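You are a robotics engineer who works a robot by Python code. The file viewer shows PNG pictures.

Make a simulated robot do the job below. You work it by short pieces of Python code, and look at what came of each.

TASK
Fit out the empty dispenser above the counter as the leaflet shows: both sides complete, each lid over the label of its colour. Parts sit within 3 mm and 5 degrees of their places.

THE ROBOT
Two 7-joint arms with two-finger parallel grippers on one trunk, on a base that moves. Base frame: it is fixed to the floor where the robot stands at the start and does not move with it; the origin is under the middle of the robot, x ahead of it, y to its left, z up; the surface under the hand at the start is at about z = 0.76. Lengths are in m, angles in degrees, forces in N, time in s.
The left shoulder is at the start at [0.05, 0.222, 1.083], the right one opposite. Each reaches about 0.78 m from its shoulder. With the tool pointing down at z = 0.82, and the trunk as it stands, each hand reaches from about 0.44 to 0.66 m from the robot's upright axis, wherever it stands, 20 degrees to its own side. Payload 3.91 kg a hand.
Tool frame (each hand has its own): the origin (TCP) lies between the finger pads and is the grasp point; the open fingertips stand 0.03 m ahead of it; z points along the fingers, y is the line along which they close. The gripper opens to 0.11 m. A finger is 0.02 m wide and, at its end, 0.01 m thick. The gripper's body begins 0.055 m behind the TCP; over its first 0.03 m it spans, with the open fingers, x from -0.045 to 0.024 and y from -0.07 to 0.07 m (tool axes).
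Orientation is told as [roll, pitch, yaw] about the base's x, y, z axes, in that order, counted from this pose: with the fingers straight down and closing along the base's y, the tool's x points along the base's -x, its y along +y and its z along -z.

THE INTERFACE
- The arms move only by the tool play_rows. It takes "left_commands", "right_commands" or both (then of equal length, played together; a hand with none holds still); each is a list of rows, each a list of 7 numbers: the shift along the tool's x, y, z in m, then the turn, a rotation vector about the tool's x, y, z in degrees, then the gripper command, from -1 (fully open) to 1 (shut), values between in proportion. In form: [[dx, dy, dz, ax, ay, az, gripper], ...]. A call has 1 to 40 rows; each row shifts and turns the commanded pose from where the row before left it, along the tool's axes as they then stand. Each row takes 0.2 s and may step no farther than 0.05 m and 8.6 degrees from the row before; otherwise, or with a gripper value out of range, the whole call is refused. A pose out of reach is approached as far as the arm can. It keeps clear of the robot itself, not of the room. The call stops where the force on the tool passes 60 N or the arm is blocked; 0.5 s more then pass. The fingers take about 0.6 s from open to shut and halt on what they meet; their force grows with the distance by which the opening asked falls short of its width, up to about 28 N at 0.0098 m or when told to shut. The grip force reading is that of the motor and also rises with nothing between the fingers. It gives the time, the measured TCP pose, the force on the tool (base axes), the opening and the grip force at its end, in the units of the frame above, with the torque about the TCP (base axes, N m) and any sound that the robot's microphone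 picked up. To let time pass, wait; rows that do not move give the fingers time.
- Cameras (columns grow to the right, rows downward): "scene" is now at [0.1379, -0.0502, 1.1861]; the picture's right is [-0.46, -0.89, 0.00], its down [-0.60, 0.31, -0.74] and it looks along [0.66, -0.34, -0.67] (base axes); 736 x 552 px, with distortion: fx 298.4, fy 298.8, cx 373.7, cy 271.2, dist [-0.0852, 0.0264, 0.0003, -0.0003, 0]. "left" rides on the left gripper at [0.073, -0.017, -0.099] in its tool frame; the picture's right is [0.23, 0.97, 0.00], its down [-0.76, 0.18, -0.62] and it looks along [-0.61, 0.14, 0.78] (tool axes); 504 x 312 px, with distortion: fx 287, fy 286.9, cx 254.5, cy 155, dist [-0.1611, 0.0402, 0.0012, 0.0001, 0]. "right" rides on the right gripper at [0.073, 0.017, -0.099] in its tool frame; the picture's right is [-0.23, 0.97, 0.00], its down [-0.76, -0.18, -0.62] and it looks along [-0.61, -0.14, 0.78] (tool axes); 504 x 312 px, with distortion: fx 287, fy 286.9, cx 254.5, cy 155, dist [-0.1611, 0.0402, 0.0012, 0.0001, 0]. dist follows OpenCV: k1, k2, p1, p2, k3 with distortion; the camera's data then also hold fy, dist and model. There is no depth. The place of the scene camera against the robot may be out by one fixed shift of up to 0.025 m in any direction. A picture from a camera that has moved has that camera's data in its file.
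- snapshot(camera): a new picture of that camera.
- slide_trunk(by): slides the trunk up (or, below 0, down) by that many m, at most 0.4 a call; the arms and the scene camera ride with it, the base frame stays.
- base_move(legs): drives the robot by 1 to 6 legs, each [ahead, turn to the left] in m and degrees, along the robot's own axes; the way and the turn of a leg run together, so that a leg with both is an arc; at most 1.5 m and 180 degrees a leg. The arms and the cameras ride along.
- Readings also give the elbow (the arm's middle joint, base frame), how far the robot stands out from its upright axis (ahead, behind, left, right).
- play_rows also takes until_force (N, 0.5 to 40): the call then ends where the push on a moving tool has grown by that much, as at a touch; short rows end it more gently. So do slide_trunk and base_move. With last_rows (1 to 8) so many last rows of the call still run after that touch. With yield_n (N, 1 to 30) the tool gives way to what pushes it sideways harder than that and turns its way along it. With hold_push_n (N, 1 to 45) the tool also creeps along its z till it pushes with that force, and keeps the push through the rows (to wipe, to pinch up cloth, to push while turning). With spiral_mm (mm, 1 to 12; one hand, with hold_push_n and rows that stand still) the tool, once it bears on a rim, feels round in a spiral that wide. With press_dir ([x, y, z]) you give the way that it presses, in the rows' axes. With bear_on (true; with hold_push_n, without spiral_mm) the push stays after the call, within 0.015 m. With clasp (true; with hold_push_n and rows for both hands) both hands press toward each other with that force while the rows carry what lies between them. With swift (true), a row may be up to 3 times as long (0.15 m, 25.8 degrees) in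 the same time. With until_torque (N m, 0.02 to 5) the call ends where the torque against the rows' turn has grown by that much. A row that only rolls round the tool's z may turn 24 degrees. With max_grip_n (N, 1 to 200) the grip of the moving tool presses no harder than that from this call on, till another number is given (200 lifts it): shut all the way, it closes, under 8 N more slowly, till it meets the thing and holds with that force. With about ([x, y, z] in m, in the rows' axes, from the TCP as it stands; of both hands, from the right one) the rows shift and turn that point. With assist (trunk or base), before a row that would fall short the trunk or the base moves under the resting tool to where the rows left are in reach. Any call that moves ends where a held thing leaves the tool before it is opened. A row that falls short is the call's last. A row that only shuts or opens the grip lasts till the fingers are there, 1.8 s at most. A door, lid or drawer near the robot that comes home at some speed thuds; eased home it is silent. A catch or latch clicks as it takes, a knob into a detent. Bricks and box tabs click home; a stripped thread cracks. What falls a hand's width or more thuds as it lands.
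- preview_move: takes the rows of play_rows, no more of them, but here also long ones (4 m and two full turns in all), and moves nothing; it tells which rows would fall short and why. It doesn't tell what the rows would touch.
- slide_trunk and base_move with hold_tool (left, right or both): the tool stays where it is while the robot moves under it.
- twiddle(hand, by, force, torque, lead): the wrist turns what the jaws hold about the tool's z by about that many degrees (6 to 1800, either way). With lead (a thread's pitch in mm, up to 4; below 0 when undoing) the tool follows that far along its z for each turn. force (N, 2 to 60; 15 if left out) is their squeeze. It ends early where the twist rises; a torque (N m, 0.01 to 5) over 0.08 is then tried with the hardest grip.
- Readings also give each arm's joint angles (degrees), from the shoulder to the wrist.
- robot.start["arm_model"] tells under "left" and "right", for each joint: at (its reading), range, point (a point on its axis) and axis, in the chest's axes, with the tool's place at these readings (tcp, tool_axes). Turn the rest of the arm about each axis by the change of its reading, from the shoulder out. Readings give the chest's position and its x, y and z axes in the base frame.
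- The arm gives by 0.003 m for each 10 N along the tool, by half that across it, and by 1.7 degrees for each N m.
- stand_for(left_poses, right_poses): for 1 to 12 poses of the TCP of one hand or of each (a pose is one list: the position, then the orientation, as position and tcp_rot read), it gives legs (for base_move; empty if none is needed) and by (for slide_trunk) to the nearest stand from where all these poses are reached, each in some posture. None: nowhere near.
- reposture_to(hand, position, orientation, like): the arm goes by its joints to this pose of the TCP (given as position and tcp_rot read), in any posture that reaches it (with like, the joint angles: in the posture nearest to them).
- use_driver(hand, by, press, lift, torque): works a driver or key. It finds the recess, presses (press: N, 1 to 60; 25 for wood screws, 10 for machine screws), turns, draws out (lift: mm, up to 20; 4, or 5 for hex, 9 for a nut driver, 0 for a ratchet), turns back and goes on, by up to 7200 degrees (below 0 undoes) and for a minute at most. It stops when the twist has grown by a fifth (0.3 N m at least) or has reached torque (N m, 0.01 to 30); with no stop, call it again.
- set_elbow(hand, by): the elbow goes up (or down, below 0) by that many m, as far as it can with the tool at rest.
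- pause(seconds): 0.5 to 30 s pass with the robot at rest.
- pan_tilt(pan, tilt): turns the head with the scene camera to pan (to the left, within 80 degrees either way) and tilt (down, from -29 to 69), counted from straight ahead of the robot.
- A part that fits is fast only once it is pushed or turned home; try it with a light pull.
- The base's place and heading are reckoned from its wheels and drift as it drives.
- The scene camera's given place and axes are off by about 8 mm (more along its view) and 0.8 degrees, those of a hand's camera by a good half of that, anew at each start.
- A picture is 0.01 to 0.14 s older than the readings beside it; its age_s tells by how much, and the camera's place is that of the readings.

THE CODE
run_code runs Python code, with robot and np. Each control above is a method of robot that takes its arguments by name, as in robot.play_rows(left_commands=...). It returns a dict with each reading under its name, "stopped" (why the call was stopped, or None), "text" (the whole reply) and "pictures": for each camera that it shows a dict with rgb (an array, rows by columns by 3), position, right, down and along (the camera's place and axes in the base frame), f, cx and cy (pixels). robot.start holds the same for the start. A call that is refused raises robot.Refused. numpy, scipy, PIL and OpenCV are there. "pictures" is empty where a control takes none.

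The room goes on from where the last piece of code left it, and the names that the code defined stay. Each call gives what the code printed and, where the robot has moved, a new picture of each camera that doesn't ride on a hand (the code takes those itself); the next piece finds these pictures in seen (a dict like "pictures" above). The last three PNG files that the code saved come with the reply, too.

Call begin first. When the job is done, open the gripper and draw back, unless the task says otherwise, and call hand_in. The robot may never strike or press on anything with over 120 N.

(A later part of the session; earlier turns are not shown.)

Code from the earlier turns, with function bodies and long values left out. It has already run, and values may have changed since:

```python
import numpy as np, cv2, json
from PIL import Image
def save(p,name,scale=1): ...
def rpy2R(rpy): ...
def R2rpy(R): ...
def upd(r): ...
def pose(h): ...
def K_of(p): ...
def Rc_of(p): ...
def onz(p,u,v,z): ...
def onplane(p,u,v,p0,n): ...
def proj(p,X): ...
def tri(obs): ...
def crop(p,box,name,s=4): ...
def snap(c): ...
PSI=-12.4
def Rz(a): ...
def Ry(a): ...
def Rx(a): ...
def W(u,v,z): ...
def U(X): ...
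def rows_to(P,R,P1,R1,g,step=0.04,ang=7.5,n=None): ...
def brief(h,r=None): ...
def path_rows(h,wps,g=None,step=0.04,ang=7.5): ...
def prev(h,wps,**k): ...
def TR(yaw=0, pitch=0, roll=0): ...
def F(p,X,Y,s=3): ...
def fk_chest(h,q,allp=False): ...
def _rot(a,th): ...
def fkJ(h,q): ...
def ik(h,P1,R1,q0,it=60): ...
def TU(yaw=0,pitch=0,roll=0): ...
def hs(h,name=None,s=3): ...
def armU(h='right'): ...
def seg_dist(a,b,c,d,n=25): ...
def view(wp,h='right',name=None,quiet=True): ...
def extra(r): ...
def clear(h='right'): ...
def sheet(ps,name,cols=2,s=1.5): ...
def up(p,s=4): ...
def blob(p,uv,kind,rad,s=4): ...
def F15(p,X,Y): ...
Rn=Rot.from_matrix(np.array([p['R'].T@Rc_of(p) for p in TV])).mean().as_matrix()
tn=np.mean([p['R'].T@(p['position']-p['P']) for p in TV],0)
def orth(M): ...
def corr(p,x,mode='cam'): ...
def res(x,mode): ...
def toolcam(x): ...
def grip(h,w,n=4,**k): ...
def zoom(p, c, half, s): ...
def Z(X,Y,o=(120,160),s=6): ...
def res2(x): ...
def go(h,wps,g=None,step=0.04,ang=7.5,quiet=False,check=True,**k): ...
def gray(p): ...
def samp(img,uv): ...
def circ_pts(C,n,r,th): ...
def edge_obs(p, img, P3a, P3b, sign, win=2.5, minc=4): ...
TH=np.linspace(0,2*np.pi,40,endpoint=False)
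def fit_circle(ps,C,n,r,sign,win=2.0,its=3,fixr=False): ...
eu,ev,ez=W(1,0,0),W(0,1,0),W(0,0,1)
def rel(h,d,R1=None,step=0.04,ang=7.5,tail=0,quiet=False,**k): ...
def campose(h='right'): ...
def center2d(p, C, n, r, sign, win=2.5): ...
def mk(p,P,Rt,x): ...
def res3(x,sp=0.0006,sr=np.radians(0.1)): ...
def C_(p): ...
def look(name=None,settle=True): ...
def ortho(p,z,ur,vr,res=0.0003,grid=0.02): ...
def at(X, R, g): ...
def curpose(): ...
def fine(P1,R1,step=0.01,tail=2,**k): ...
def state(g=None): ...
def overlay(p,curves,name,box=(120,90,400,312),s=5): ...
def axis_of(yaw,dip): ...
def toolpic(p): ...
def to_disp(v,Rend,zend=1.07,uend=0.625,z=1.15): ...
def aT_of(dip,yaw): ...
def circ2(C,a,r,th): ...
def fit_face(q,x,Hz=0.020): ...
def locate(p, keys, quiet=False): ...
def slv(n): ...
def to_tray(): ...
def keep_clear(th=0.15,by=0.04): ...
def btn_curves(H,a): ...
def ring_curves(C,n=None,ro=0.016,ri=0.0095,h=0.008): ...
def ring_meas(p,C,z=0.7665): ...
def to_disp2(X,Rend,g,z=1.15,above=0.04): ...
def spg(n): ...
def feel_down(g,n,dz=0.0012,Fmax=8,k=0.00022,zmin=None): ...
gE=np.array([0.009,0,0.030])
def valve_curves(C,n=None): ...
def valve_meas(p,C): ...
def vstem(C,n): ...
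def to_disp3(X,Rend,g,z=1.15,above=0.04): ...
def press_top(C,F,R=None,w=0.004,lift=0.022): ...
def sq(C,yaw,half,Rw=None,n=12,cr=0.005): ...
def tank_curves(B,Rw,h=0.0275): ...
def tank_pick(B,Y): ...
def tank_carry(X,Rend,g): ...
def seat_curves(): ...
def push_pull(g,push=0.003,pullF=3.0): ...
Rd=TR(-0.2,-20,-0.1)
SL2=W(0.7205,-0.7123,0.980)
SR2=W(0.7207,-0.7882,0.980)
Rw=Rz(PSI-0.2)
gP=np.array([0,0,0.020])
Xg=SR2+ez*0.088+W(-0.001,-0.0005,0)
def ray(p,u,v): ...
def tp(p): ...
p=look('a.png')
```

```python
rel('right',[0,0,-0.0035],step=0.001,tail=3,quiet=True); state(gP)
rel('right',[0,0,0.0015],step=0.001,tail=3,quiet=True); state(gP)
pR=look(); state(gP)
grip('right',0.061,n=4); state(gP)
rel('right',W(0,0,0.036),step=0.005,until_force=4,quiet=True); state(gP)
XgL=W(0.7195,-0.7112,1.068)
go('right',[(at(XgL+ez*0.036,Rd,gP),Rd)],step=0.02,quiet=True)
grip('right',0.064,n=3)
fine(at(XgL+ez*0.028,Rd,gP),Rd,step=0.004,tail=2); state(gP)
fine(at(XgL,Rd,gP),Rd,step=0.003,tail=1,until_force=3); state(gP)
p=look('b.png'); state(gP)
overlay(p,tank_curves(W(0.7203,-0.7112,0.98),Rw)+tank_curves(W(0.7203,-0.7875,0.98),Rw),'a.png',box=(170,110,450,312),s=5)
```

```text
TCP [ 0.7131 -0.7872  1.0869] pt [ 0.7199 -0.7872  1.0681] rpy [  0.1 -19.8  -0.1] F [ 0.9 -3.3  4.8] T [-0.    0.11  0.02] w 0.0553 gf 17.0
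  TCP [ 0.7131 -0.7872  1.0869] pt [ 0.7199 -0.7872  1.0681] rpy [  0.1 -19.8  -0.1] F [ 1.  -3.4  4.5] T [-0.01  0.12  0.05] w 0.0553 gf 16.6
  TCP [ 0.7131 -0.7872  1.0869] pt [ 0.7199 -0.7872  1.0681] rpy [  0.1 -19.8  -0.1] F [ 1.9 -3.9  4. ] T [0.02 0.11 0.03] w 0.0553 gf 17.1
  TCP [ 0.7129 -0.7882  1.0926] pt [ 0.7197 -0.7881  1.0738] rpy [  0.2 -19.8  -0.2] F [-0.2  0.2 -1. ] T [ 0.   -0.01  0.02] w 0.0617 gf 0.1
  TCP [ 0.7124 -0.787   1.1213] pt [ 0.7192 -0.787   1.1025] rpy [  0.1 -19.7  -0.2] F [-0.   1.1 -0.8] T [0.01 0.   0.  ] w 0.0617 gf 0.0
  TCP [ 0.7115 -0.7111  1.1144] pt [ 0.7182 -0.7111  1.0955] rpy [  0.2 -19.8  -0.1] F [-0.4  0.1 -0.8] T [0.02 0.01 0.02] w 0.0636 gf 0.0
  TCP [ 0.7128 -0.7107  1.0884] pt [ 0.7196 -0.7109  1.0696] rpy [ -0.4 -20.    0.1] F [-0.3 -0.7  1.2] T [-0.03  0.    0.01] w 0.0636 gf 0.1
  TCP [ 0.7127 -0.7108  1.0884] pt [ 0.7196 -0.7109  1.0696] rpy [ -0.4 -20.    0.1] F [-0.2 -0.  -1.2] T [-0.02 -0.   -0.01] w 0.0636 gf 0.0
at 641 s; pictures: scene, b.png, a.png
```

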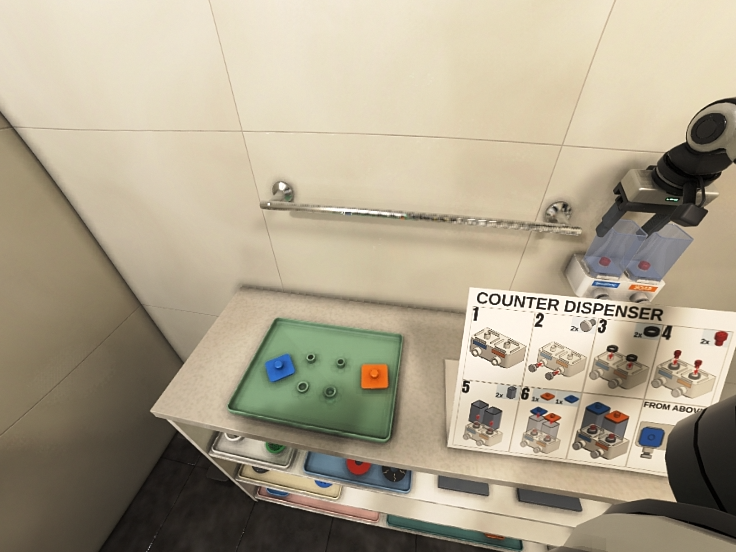

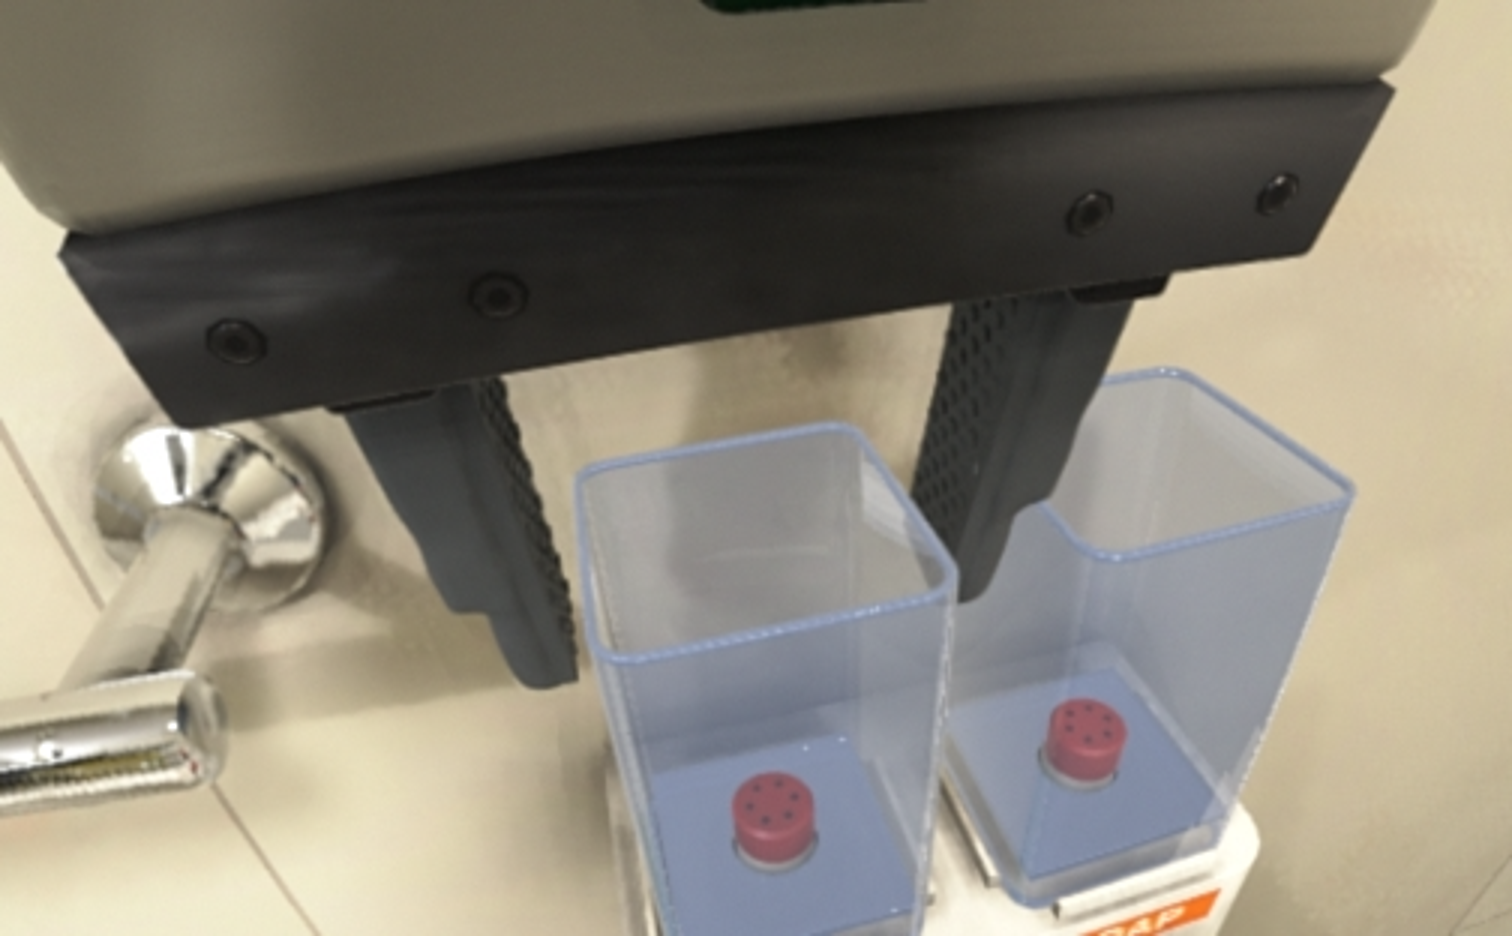

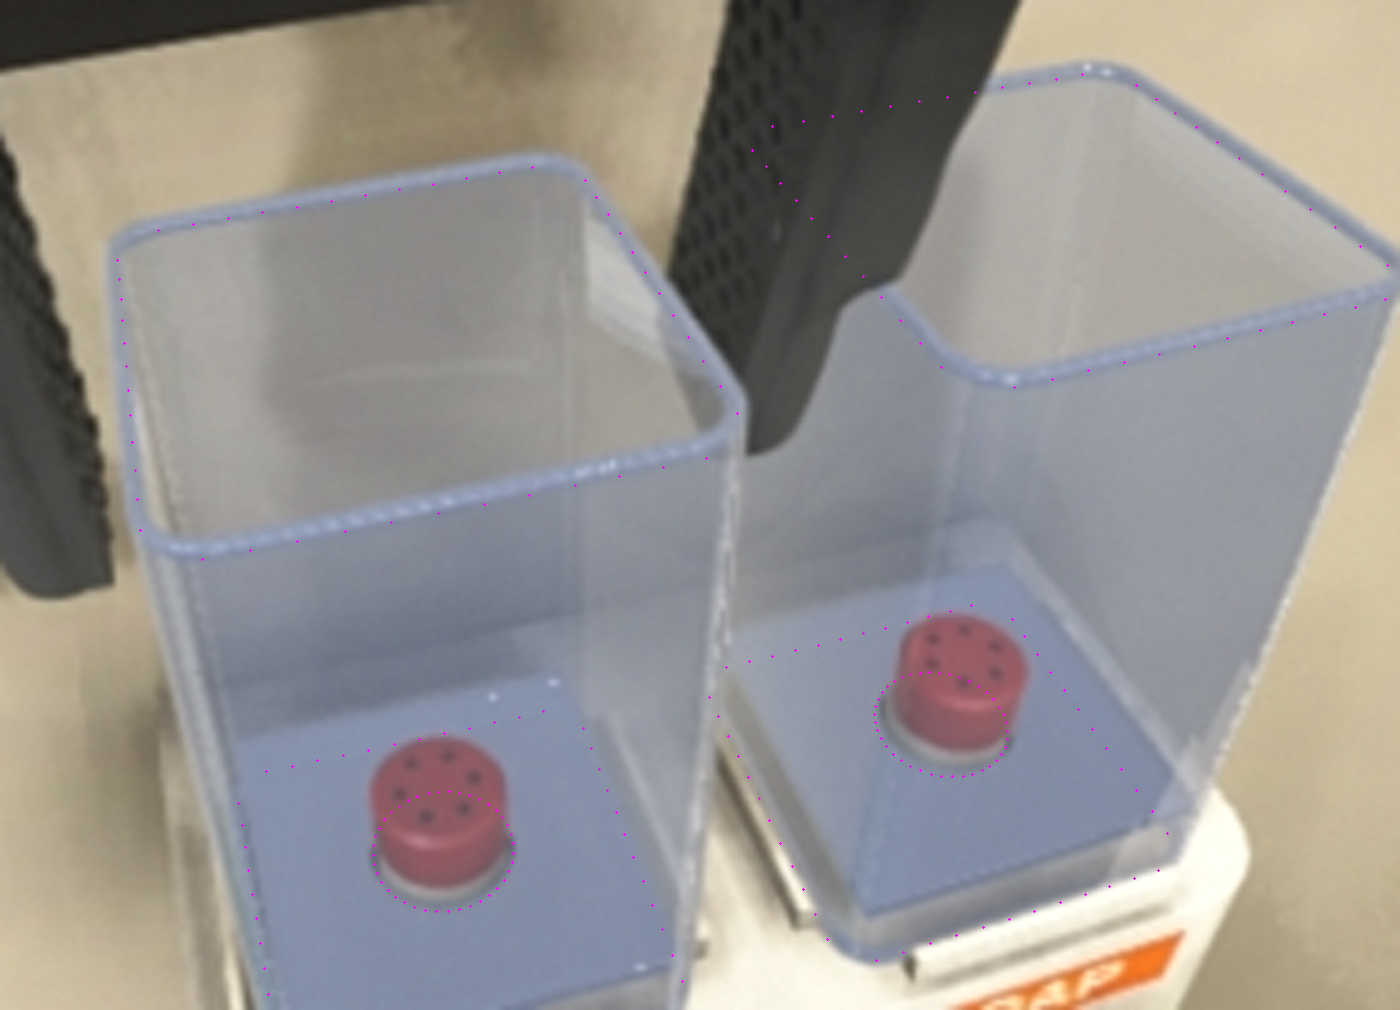

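```python
grip('right',0.0,n=1,max_grip_n=20); state(gP)
tot=0
for i in range(4):
    r=rel('right',[0,0,0.001],tail=3,quiet=True); state(gP); tot+=0.001
    if r['right_wrist_force'][2]<-3: break
rel('right',[0,0,-tot],step=0.001,tail=3,quiet=True); state(gP)
pL=look(); state(gP)
grip('right',0.061,n=4); state(gP)
rel('right',W(0,0,0.036),step=0.005,until_force=4,quiet=True); state(gP)
p=look('a.png')
```

```text
TCP [ 0.7127 -0.7108  1.0885] pt [ 0.7196 -0.7109  1.0697] rpy [ -0.4 -20.    0.1] F [ 0.9 -0.6  0. ] T [-0.   -0.03 -0.02] w 0.0552 gf 17.0
  TCP [ 0.7127 -0.7108  1.0885] pt [ 0.7196 -0.7109  1.0697] rpy [ -0.4 -20.    0.1] F [-0.4 -0.2  0. ] T [-0.01 -0.01  0.  ] w 0.0552 gf 16.9
['heard: pop']
  TCP [ 0.7131 -0.7116  1.0891] pt [ 0.7199 -0.7118  1.0702] rpy [ -0.4 -19.8   0. ] F [-0.9 -0.3 -0.5] T [-0.02  0.07 -0.04] w 0.0552 gf 16.6
  TCP [ 0.7139 -0.7108  1.0901] pt [ 0.7207 -0.7109  1.0713] rpy [ -0.5 -19.8   0.1] F [-0.3 -0.9 -0.3] T [-0.08 -0.01 -0.01] w 0.0552 gf 16.2
  TCP [ 0.7136 -0.7114  1.0913] pt [ 0.7204 -0.7116  1.0725] rpy [ -0.5 -19.8   0.1] F [-0.4 -0.1 -1.1] T [-0.04  0.03 -0.02] w 0.0552 gf 16.4
  TCP [ 0.7136 -0.7117  1.0878] pt [ 0.7204 -0.7118  1.069 ] rpy [ -0.3 -19.9   0. ] F [0.5 0.1 2.5] T [ 0.01  0.02 -0.02] w 0.0552 gf 16.9
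  TCP [ 0.7135 -0.7117  1.0878] pt [ 0.7204 -0.7118  1.069 ] rpy [ -0.3 -20.   -0. ] F [0.1 0.  2.8] T [-0.01 -0.    0.01] w 0.0552 gf 16.7
  TCP [ 0.7132 -0.7104  1.0874] pt [ 0.72   -0.7105  1.0686] rpy [ -0.4 -19.9   0.1] F [ 0.2 -0.4  0.3] T [ 0.01 -0.01  0.03] w 0.0608 gf 0.1
  TCP [ 0.7125 -0.7114  1.123 ] pt [ 0.7193 -0.7115  1.1042] rpy [ -0.4 -19.9   0. ] F [-0.4 -1.2  0.6] T [ 0.01 -0.04 -0.05] w 0.0608 gf 0.2
at 652 s; pictures: scene, a.png
```

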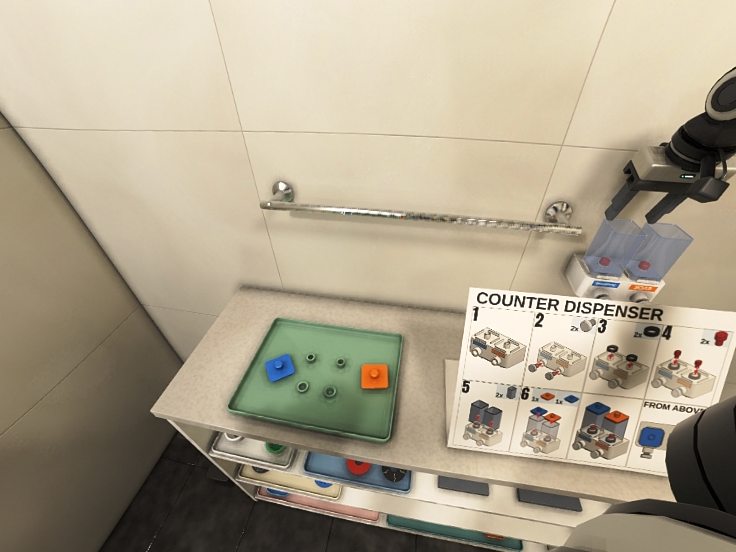

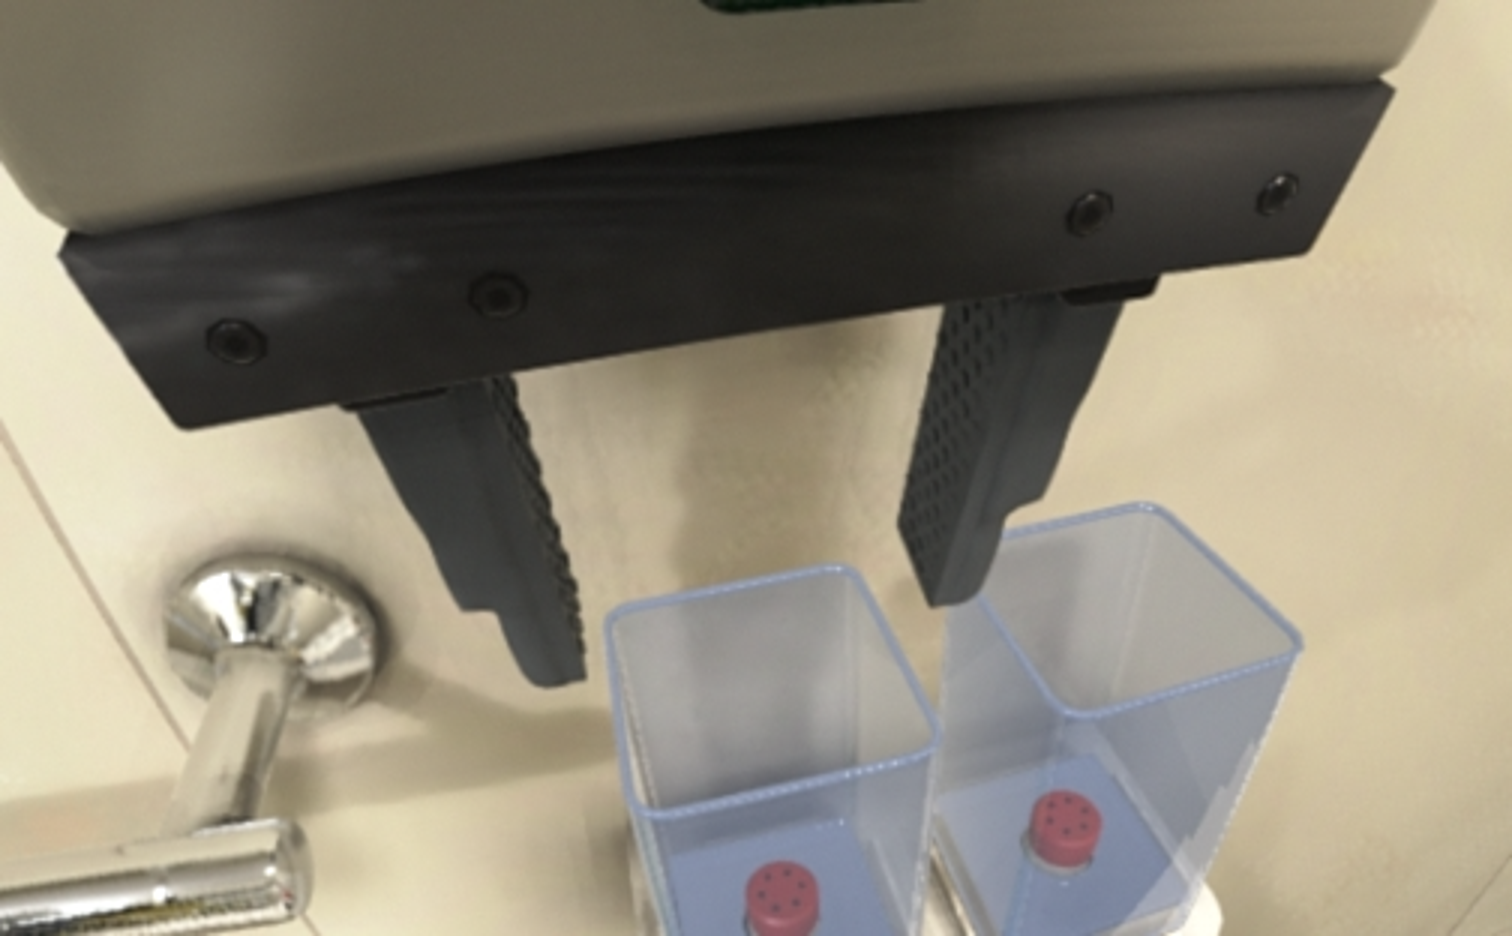

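```python
print(gE)
CL=W(0.7203,-0.7112,1.080); CR=W(0.7203,-0.7874,1.080)
grip('right',0.045,n=4)
fine(at(CL+ez*0.010,Rd,gE),Rd,step=0.004); state(gE)
fine(at(CL+ez*0.003,Rd,gE),Rd,step=0.002,tail=0,until_force=3); state(gE)
p=look('a.png')
r=rel('right',[0,0,-0.012],step=0.001,until_force=8,quiet=True); state(gE)
p=look('b.png'); state(gE)
```

```text
[0.009 0.    0.03 ]
  TCP [ 0.7192 -0.7109  1.1205] pt [ 0.7211 -0.7109  1.0892] rpy [  0.  -20.1  -0.4] F [ 0.2 -0.2  0.9] T [ 0.   -0.02  0.02] w 0.0446 gf 0.0
  TCP [ 0.7185 -0.7106  1.114 ] pt [ 0.7204 -0.7106  1.0828] rpy [ -0.1 -20.2  -0.4] F [-0.1 -0.4  0.2] T [ 0.   -0.01  0.01] w 0.0446 gf 0.0
['heard: snap', "stopped in row 9 (right hand): the force on the tool changed by as much as was asked; the commanded pose now lies on the row's line, as far along as the tool got"]
  TCP [ 0.7181 -0.7114  1.1116] pt [ 0.7202 -0.7114  1.0803] rpy [ -0.  -20.6  -0.5] F [ 0.1 -0.4  0.3] T [ 0.01 -0.02 -0.05] w 0.0446 gf 0.0
  TCP [ 0.7175 -0.7111  1.1115] pt [ 0.7193 -0.7111  1.0803] rpy [ -0.1 -20.1  -0.1] F [ 0.8 -1.2  2.2] T [-0.01 -0.01 -0.01] w 0.0445 gf 0.0
at 659 s; pictures: scene, a.png, b.png
```

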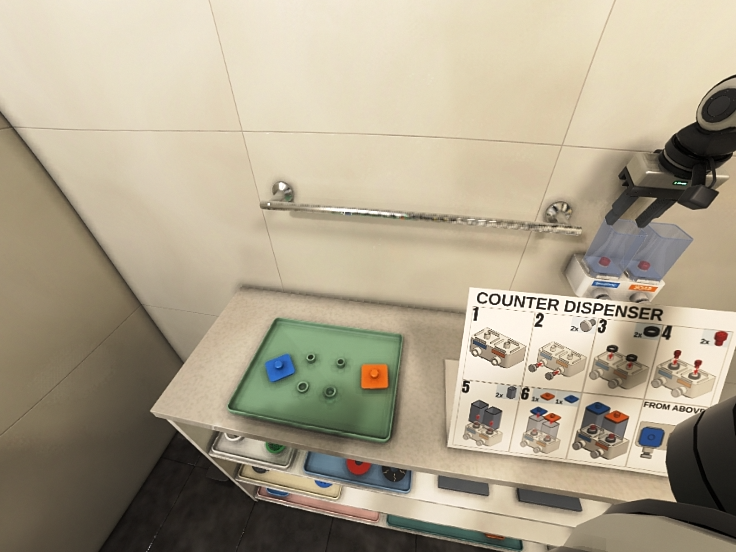

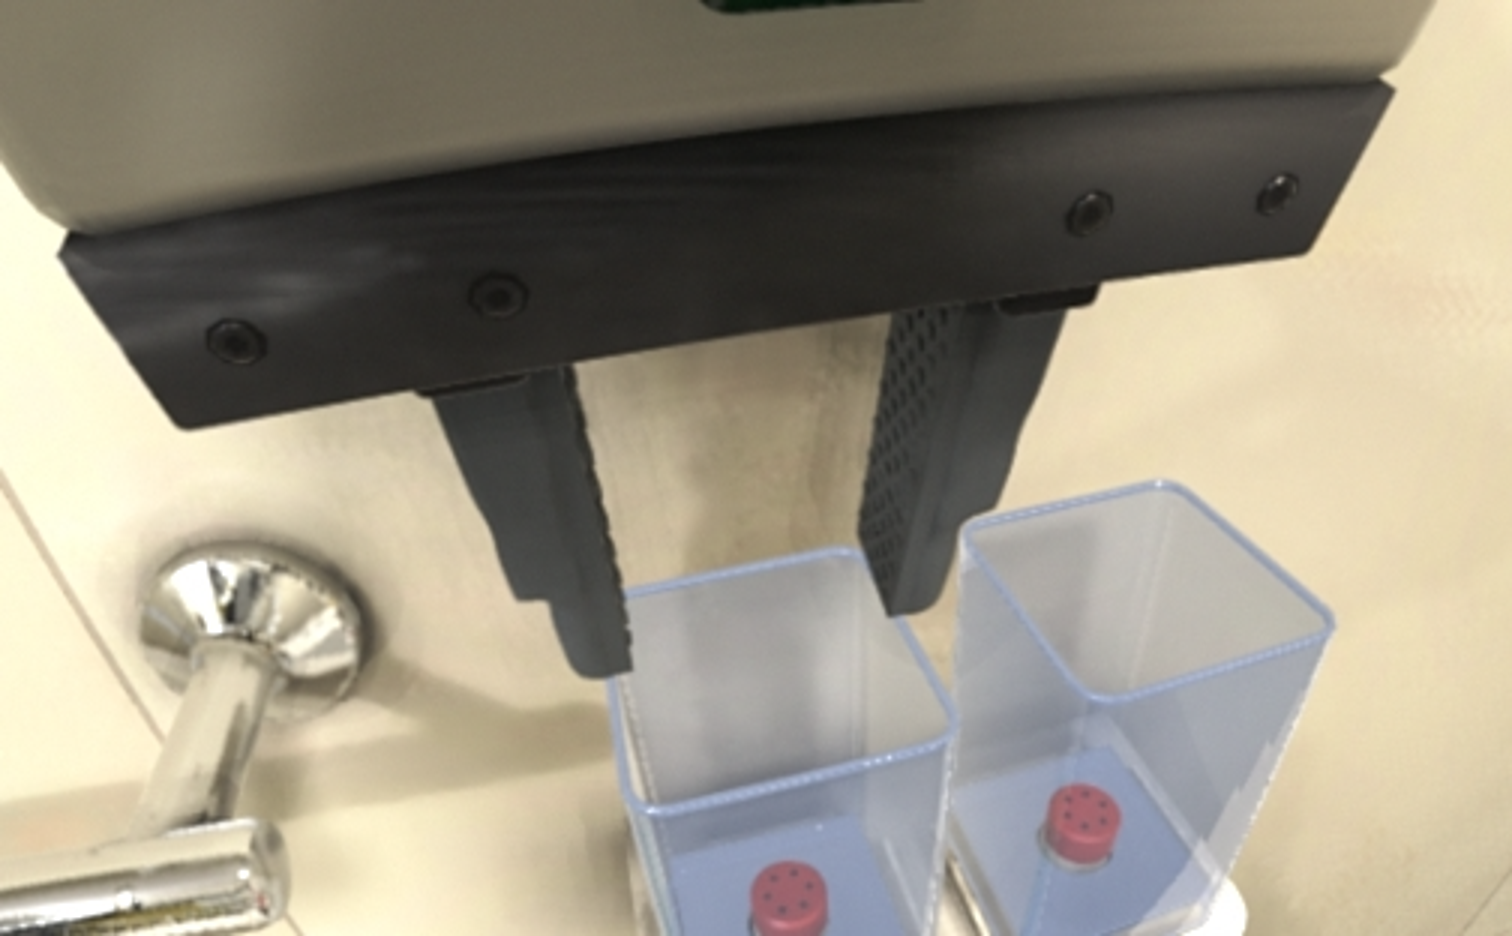

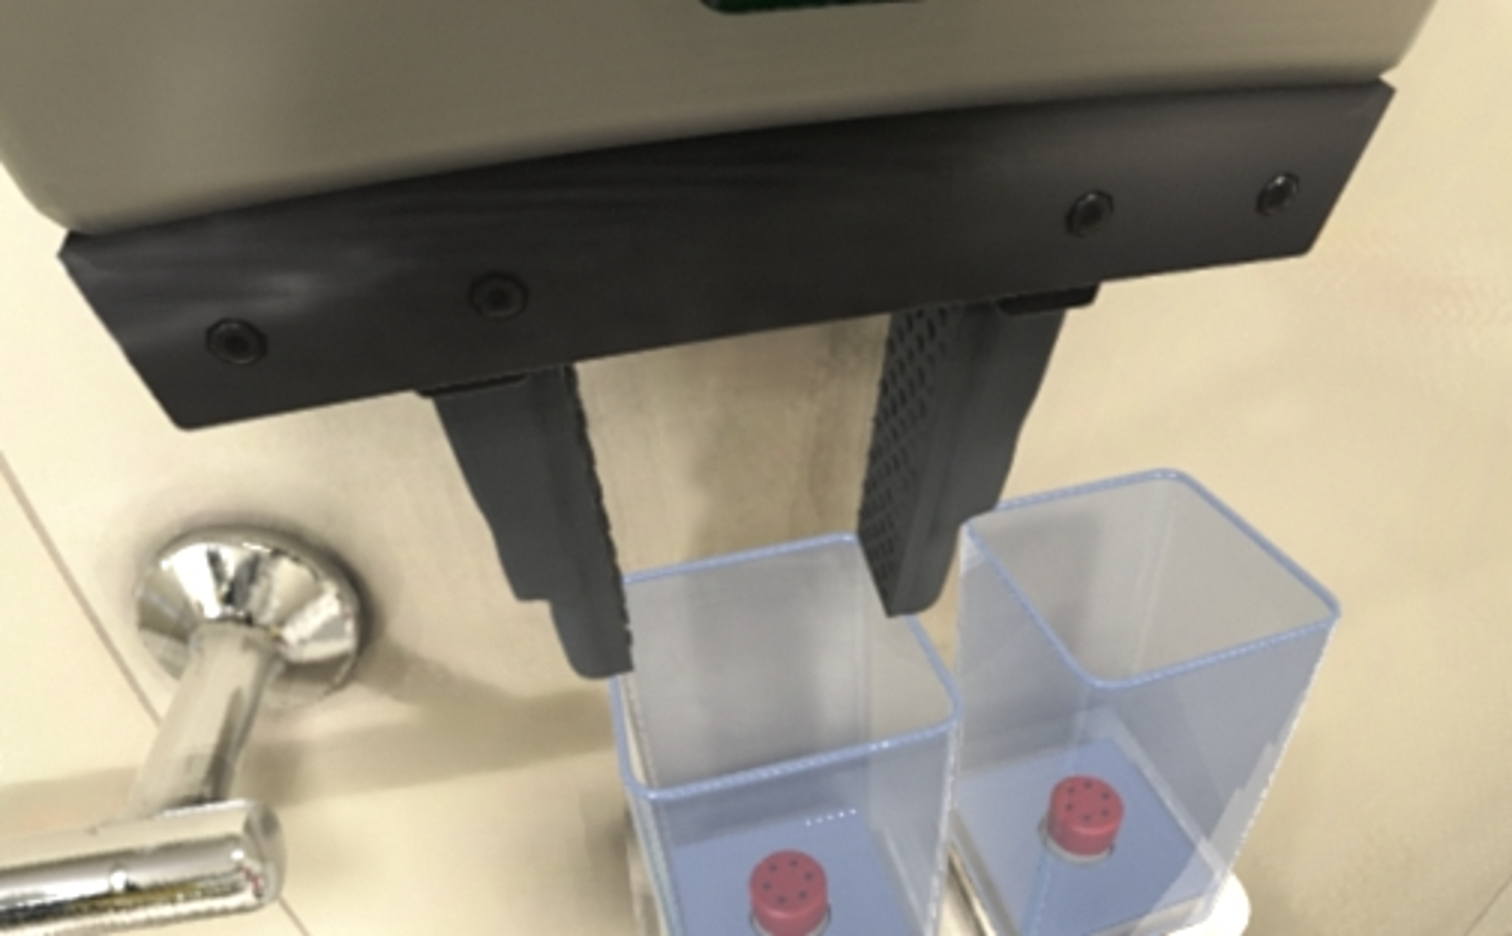

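```python
rel('right',W(-0.002,0,0.03),step=0.006,quiet=True)
go('right',[(W(0.68,-0.712,1.16),Rd),(W(0.62,-0.72,1.17),TR(0,-15))],quiet=True)
to_tray()
grip('right',0.075,n=2)
go('right',[(W(0.555,-0.265,0.98),TR(8,-15)),(W(0.545,-0.272,0.87),TR(10,-15))]); clear()
pO1=look('a.png'); state()
Image.fromarray(ortho(pO1,0.774,(0.48,0.60),(-0.335,-0.215),res=0.00015,grid=0.01)).save('b.png')
```

```text
right t 665.4 U [ 0.5633 -0.281   1.1181] rpy [-0.1, -9.9, -12.9] F [-0.1, -0.2, 0.0] T [-0.01, 0.0, -0.01] w 0.0446 gf 0.0 stop None
  q [83.2, 59.8, -69.1, 109.9, 81.6, -105.9, 91.7] elbow [ 0.529 -0.56   1.229] {'top': 0.21, 'side': 0.238, 'rail': 0.226}
  q [109.4, 61.1, -100.7, 109.9, 90.9, -93.1, 92.4] elbow [ 0.524 -0.57   1.288] {'top': 0.268, 'side': 0.276, 'rail': 0.274}
right t 669.3 U [ 0.5443 -0.2698  0.8731] rpy [0.0, -14.9, -2.6] F [-0.5, -0.1, 0.4] T [0.03, 0.04, 0.02] w 0.0744 gf 0.1 stop None
  q [80.6, 52.9, -114.3, 106.2, 57.4, -63.5, 100.7] elbow [ 0.533 -0.527  1.198] {'top': 0.12, 'side': 0.12, 'rail': 0.184}
  TCP [ 0.544  -0.2699  0.8733] pt None rpy [ -0.  -14.9   9.8] F [-0.   0.2 -0.7] T [0.03 0.03 0.01] w 0.0744 gf 0.1
at 670 s; pictures: scene, a.png, b.png
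```

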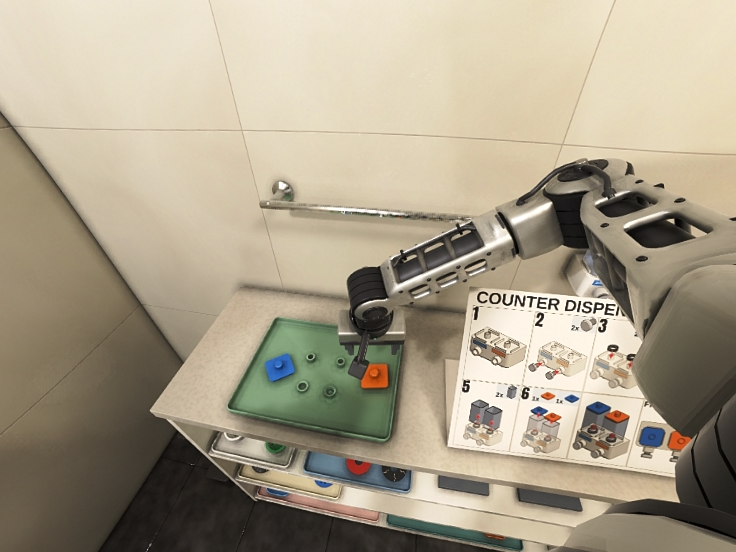

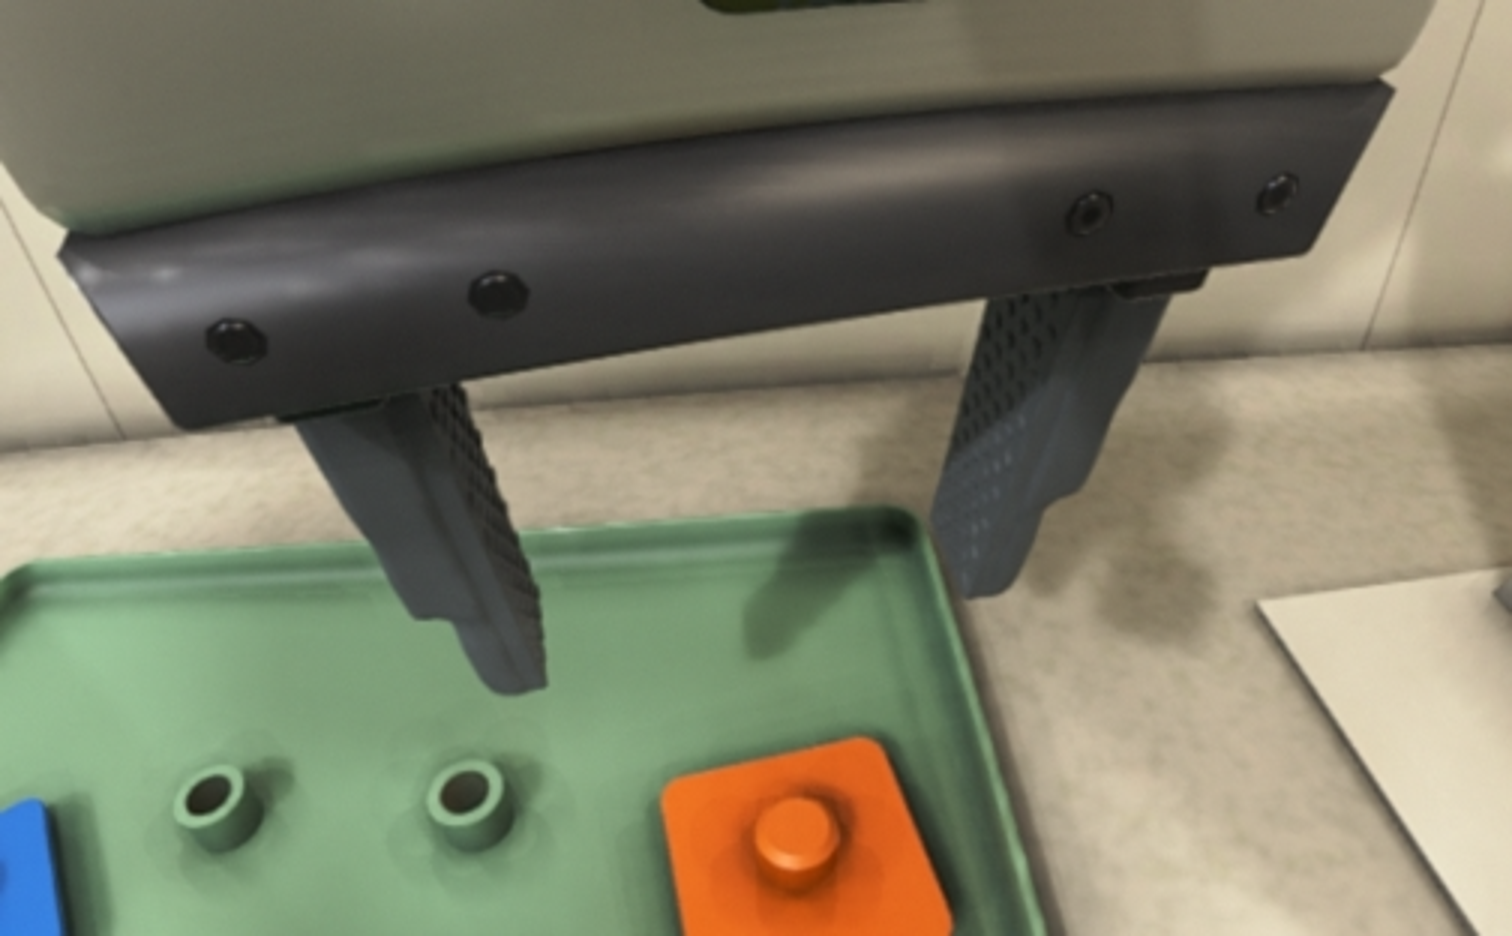

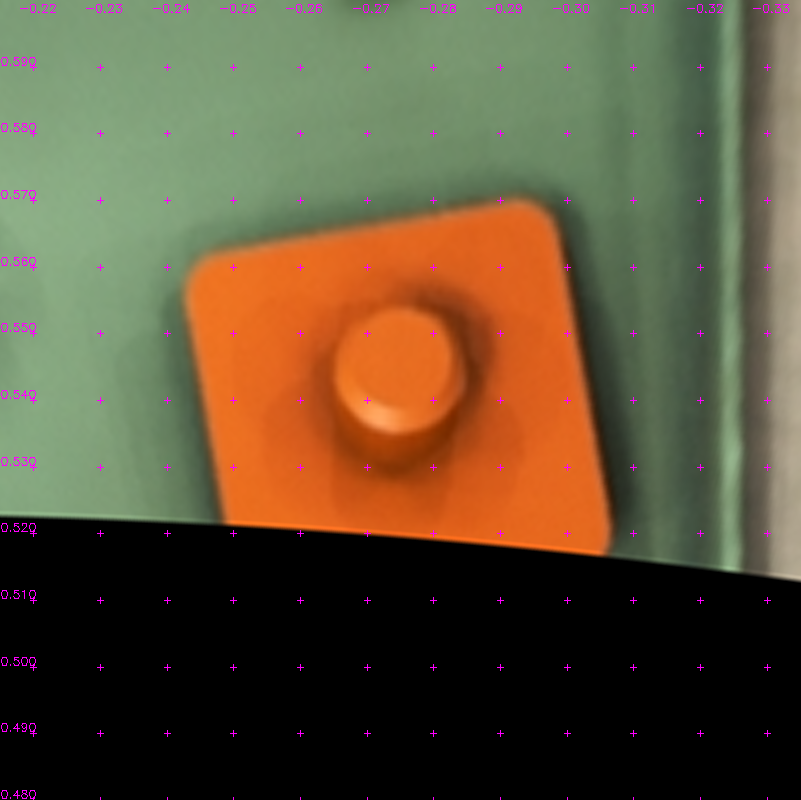

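```python
keep_clear(0.15,0.05)
RO=TR(9.8,-20)
go('right',[(W(0.505,-0.278,0.845),RO)],step=0.02); keep_clear(0.12,0.04)
pO2=look('a.png'); state()
Image.fromarray(np.hstack([ortho(pO2,0.774,(0.49,0.585),(-0.32,-0.23),res=0.00013,grid=0.01),ortho(pO1,0.774,(0.49,0.585),(-0.32,-0.23),res=0.00013,grid=0.01)])).save('b.png')
```

```text
q [80.6, 53.0, -114.2, 106.2, 57.5, -63.5, 100.6] elbow [ 0.533 -0.527  1.198] {'top': 0.12, 'side': 0.12, 'rail': 0.184}
  q [96.5, 45.5, -136.5, 106.2, 62.7, -51.9, 108.6] elbow [ 0.537 -0.49   1.248] {'top': 0.14, 'side': 0.14, 'rail': 0.187}
right t 671.9 U [ 0.5038 -0.2801  0.8445] rpy [-0.1, -19.7, -2.5] F [0.1, -0.5, -0.5] T [-0.01, -0.02, 0.0] w 0.0744 gf 0.1 stop None
  q [82.4, 47.0, -126.7, 111.6, 44.6, -62.2, 120.1] elbow [ 0.534 -0.498  1.198] {'top': 0.128, 'side': 0.128, 'rail': 0.198}
  TCP [ 0.5038 -0.2797  0.8441] pt None rpy [ -0.1 -19.8   9.9] F [-1.1  0.6 -0.2] T [-0.03  0.    0.01] w 0.0744 gf 0.0
at 672 s; pictures: scene, a.png, b.png
```

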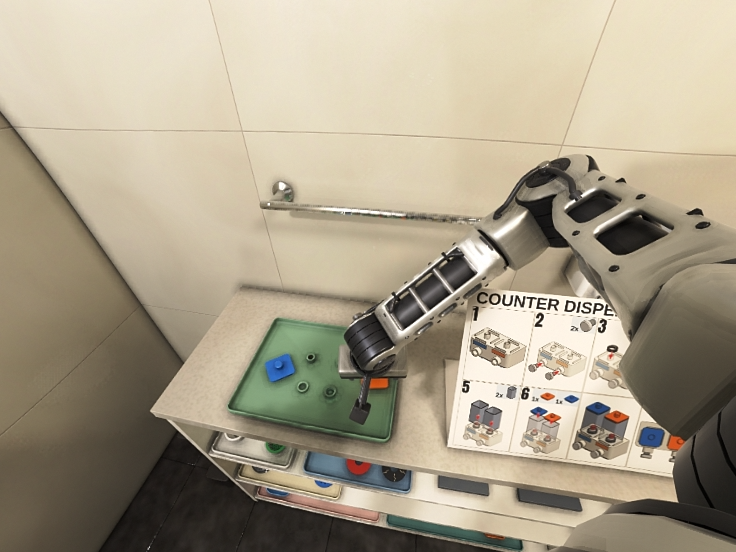

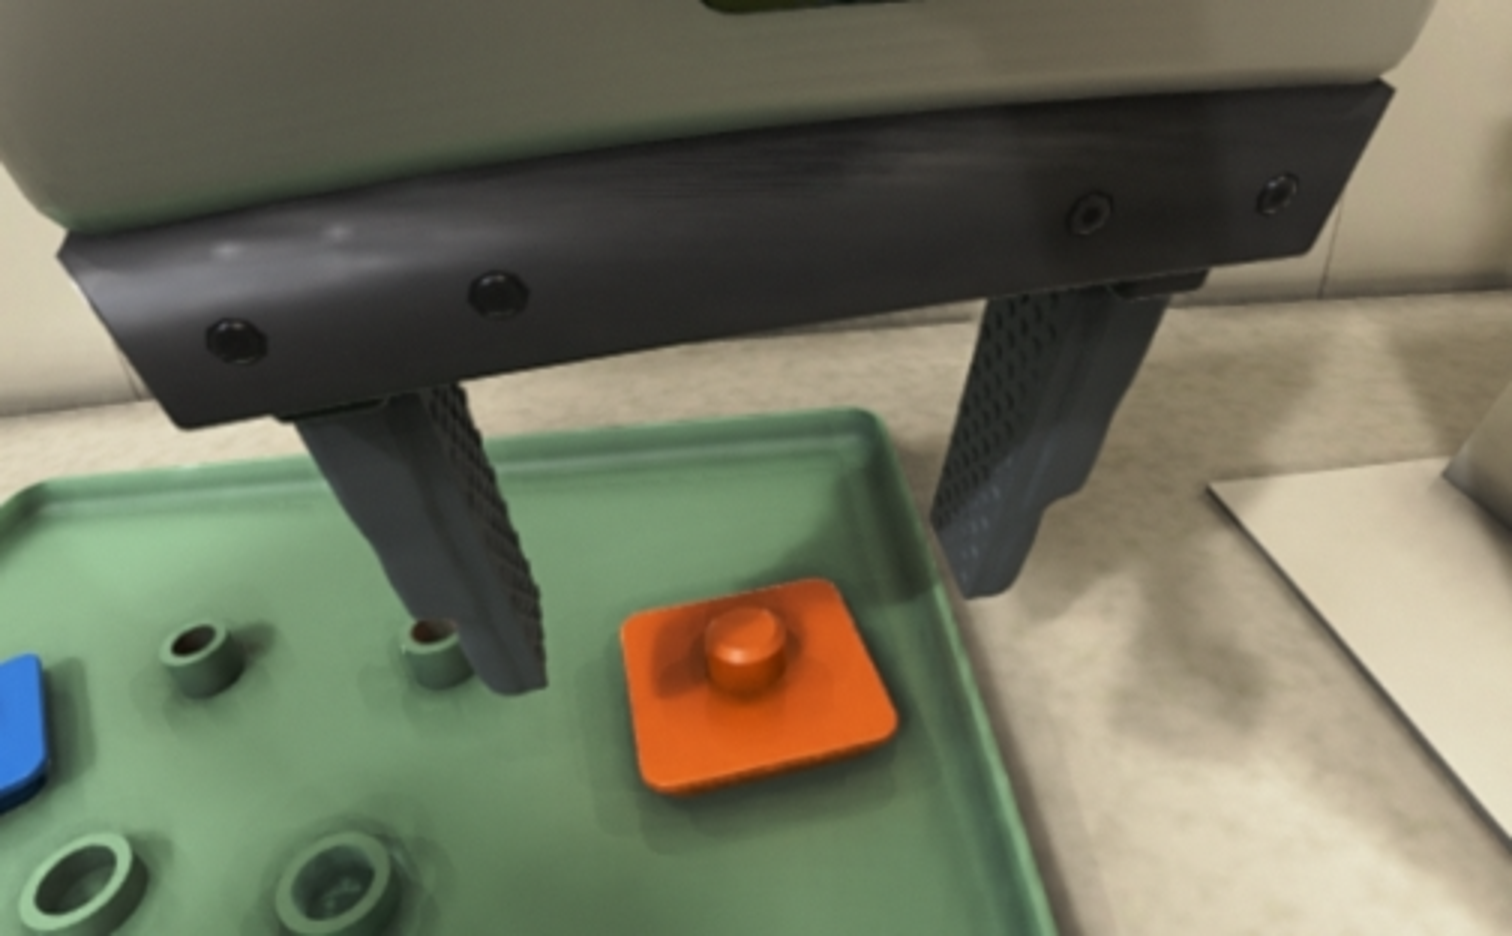

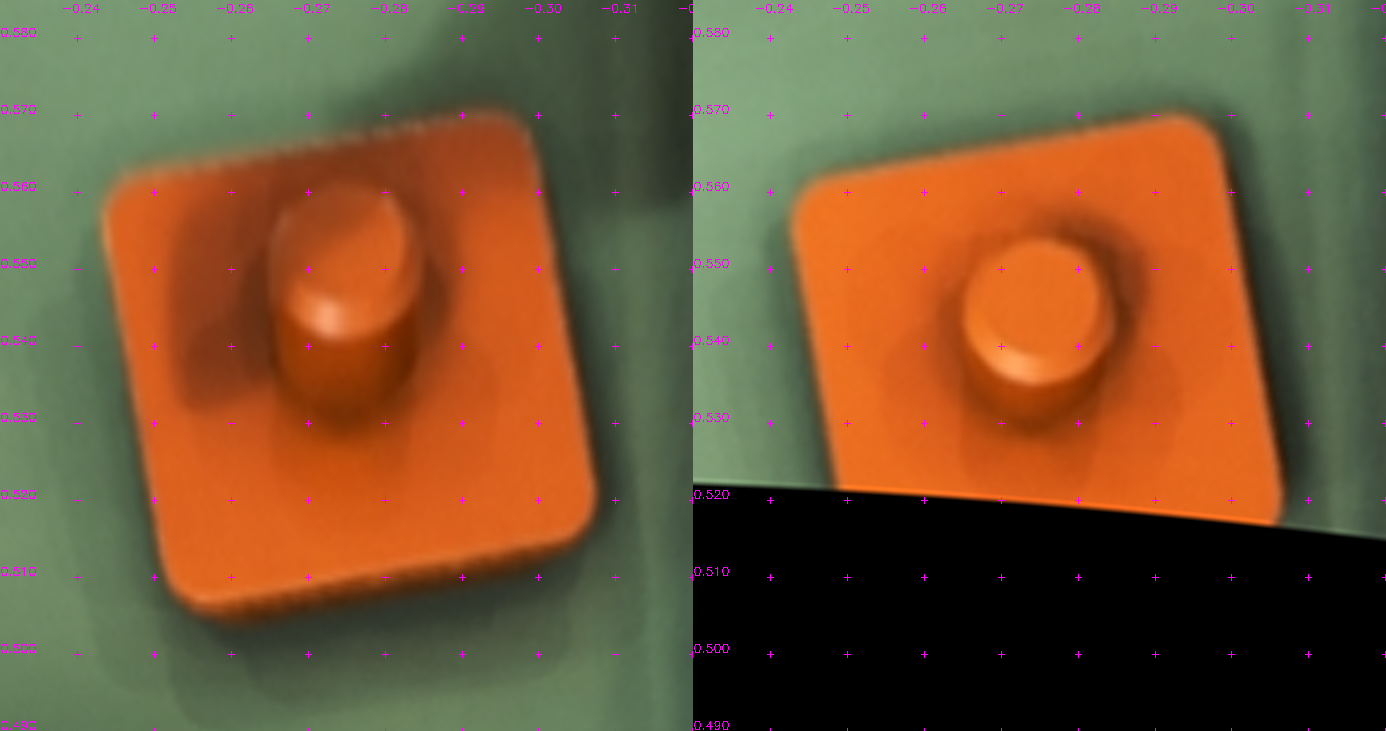

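```python
from scipy.optimize import least_squares
def lid_edges(C,Rw,half,n=14,cr=0.008):
    t=np.linspace(-half+cr,half-cr,n); o=np.ones(n)*half; z=np.zeros(n)
    E=dict(far=np.c_[o,t,z],near=np.c_[-o,t,z],left=np.c_[t,o,z],right=np.c_[t,-o,z])
    N=dict(far=[1,0,0],near=[-1,0,0],left=[0,1,0],right=[0,-1,0])
    return {k:(C+E[k]@Rw.T,Rw@np.array(N[k],float)) for k in E}
def edge_line(p,img,P,nrm,win=3,minc=4):
    uv=proj(p,P); t=uv[-1]-uv[0]; nr=np.array([t[1],-t[0]]); nr/=np.linalg.norm(nr)
    nr*=np.sign((proj(p,P+nrm*0.001)-uv).mean(0)@nr)
    ss=np.arange(-win,win+.01,0.1); pts=(uv[:,None]+nr[None,None]*ss[None,:,None]).reshape(-1,2)
    val=samp(img,pts).reshape(len(uv),-1); g=-np.gradient(val,0.1,axis=1)
    k=g.argmax(1); ok=(k>0)&(k<len(ss)-1)&(g.max(1)>minc)&(uv[:,0]>4)&(uv[:,0]<499)&(uv[:,1]>4)&(uv[:,1]<307)
    return uv+nr*ss[k][:,None],nr,ok
def lid_imgs(p,col):
    a=cv2.GaussianBlur(p['rgb'].astype(np.float32),(0,0),0.6)
    ch=a[...,0] if col=='o' else a[...,2]
    return (ch-a[...,1] if col=='o' else ch-a[...,0]),ch
def fit_lid(ps,col,x0,fix={},win=3):
    x=np.array(x0,float)  # u v z yaw half
    for it in range(3):
        obs=[]
        for i,p in enumerate(ps):
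            i1,i2=lid_imgs(p,col)
            for k,(P,n) in lid_edges(W(*x[:3]),Rz(PSI+x[3]),x[4]).items():
                toward=np.dot(n,p['position']-P.mean(0))>0.03
                q,nr,ok=edge_line(p,i2 if toward else i1,P,n,win if it==0 else 2); obs.append((i,k,q,nr,ok))
        def res(y):
            E=lid_edges(W(*y[:3]),Rz(PSI+y[3]),y[4]); o=[]
            for i,k,q,nr,ok in obs: o+=list(((proj(ps[i],E[k][0])-q)@nr)[ok])
            o+=[(y[j]-v)*1e5 for j,v in fix.items()]
            return np.array(o)
        s=least_squares(res,x,loss='soft_l1',f_scale=0.4,x_scale=[1e-3,1e-3,1e-3,1,1e-3]); x=s.x
    print('lid',np.round(x,4),'rms',np.round(np.sqrt(np.mean(s.fun**2)),2),len(s.fun)); return x
xO=fit_lid([pO1,pO2],'o',[0.538,-0.275,0.7745,9.8,0.028])
xO2=fit_lid([pO2],'o',xO,fix={4:0.028}); xO1=fit_lid([pO1],'o',xO,fix={4:0.028})
def lid_curves(C,Rw,half=0.028,kr=0.009,kh=0.014):
    n=Rw[:,2]; return [sq(C,0,half,Rw),circ_pts(C,n,kr,TH),circ_pts(C+n*kh,n,kr,TH)]
overlay(pO2,lid_curves(W(*xO[:3]),Rz(PSI+xO[3]),xO[4]),'a.png',box=(195,180,315,275),s=10)
```

```text
lid [ 0.5378 -0.2751  0.7746 10.3548  0.0284] rms 0.42 94
lid [ 0.5357 -0.2755  0.7768 10.2095  0.028 ] rms 0.25 57
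lid [ 0.5363 -0.2746  0.7773 10.1701  0.028 ] rms 0.06 39
at 672 s; pictures: a.png
```

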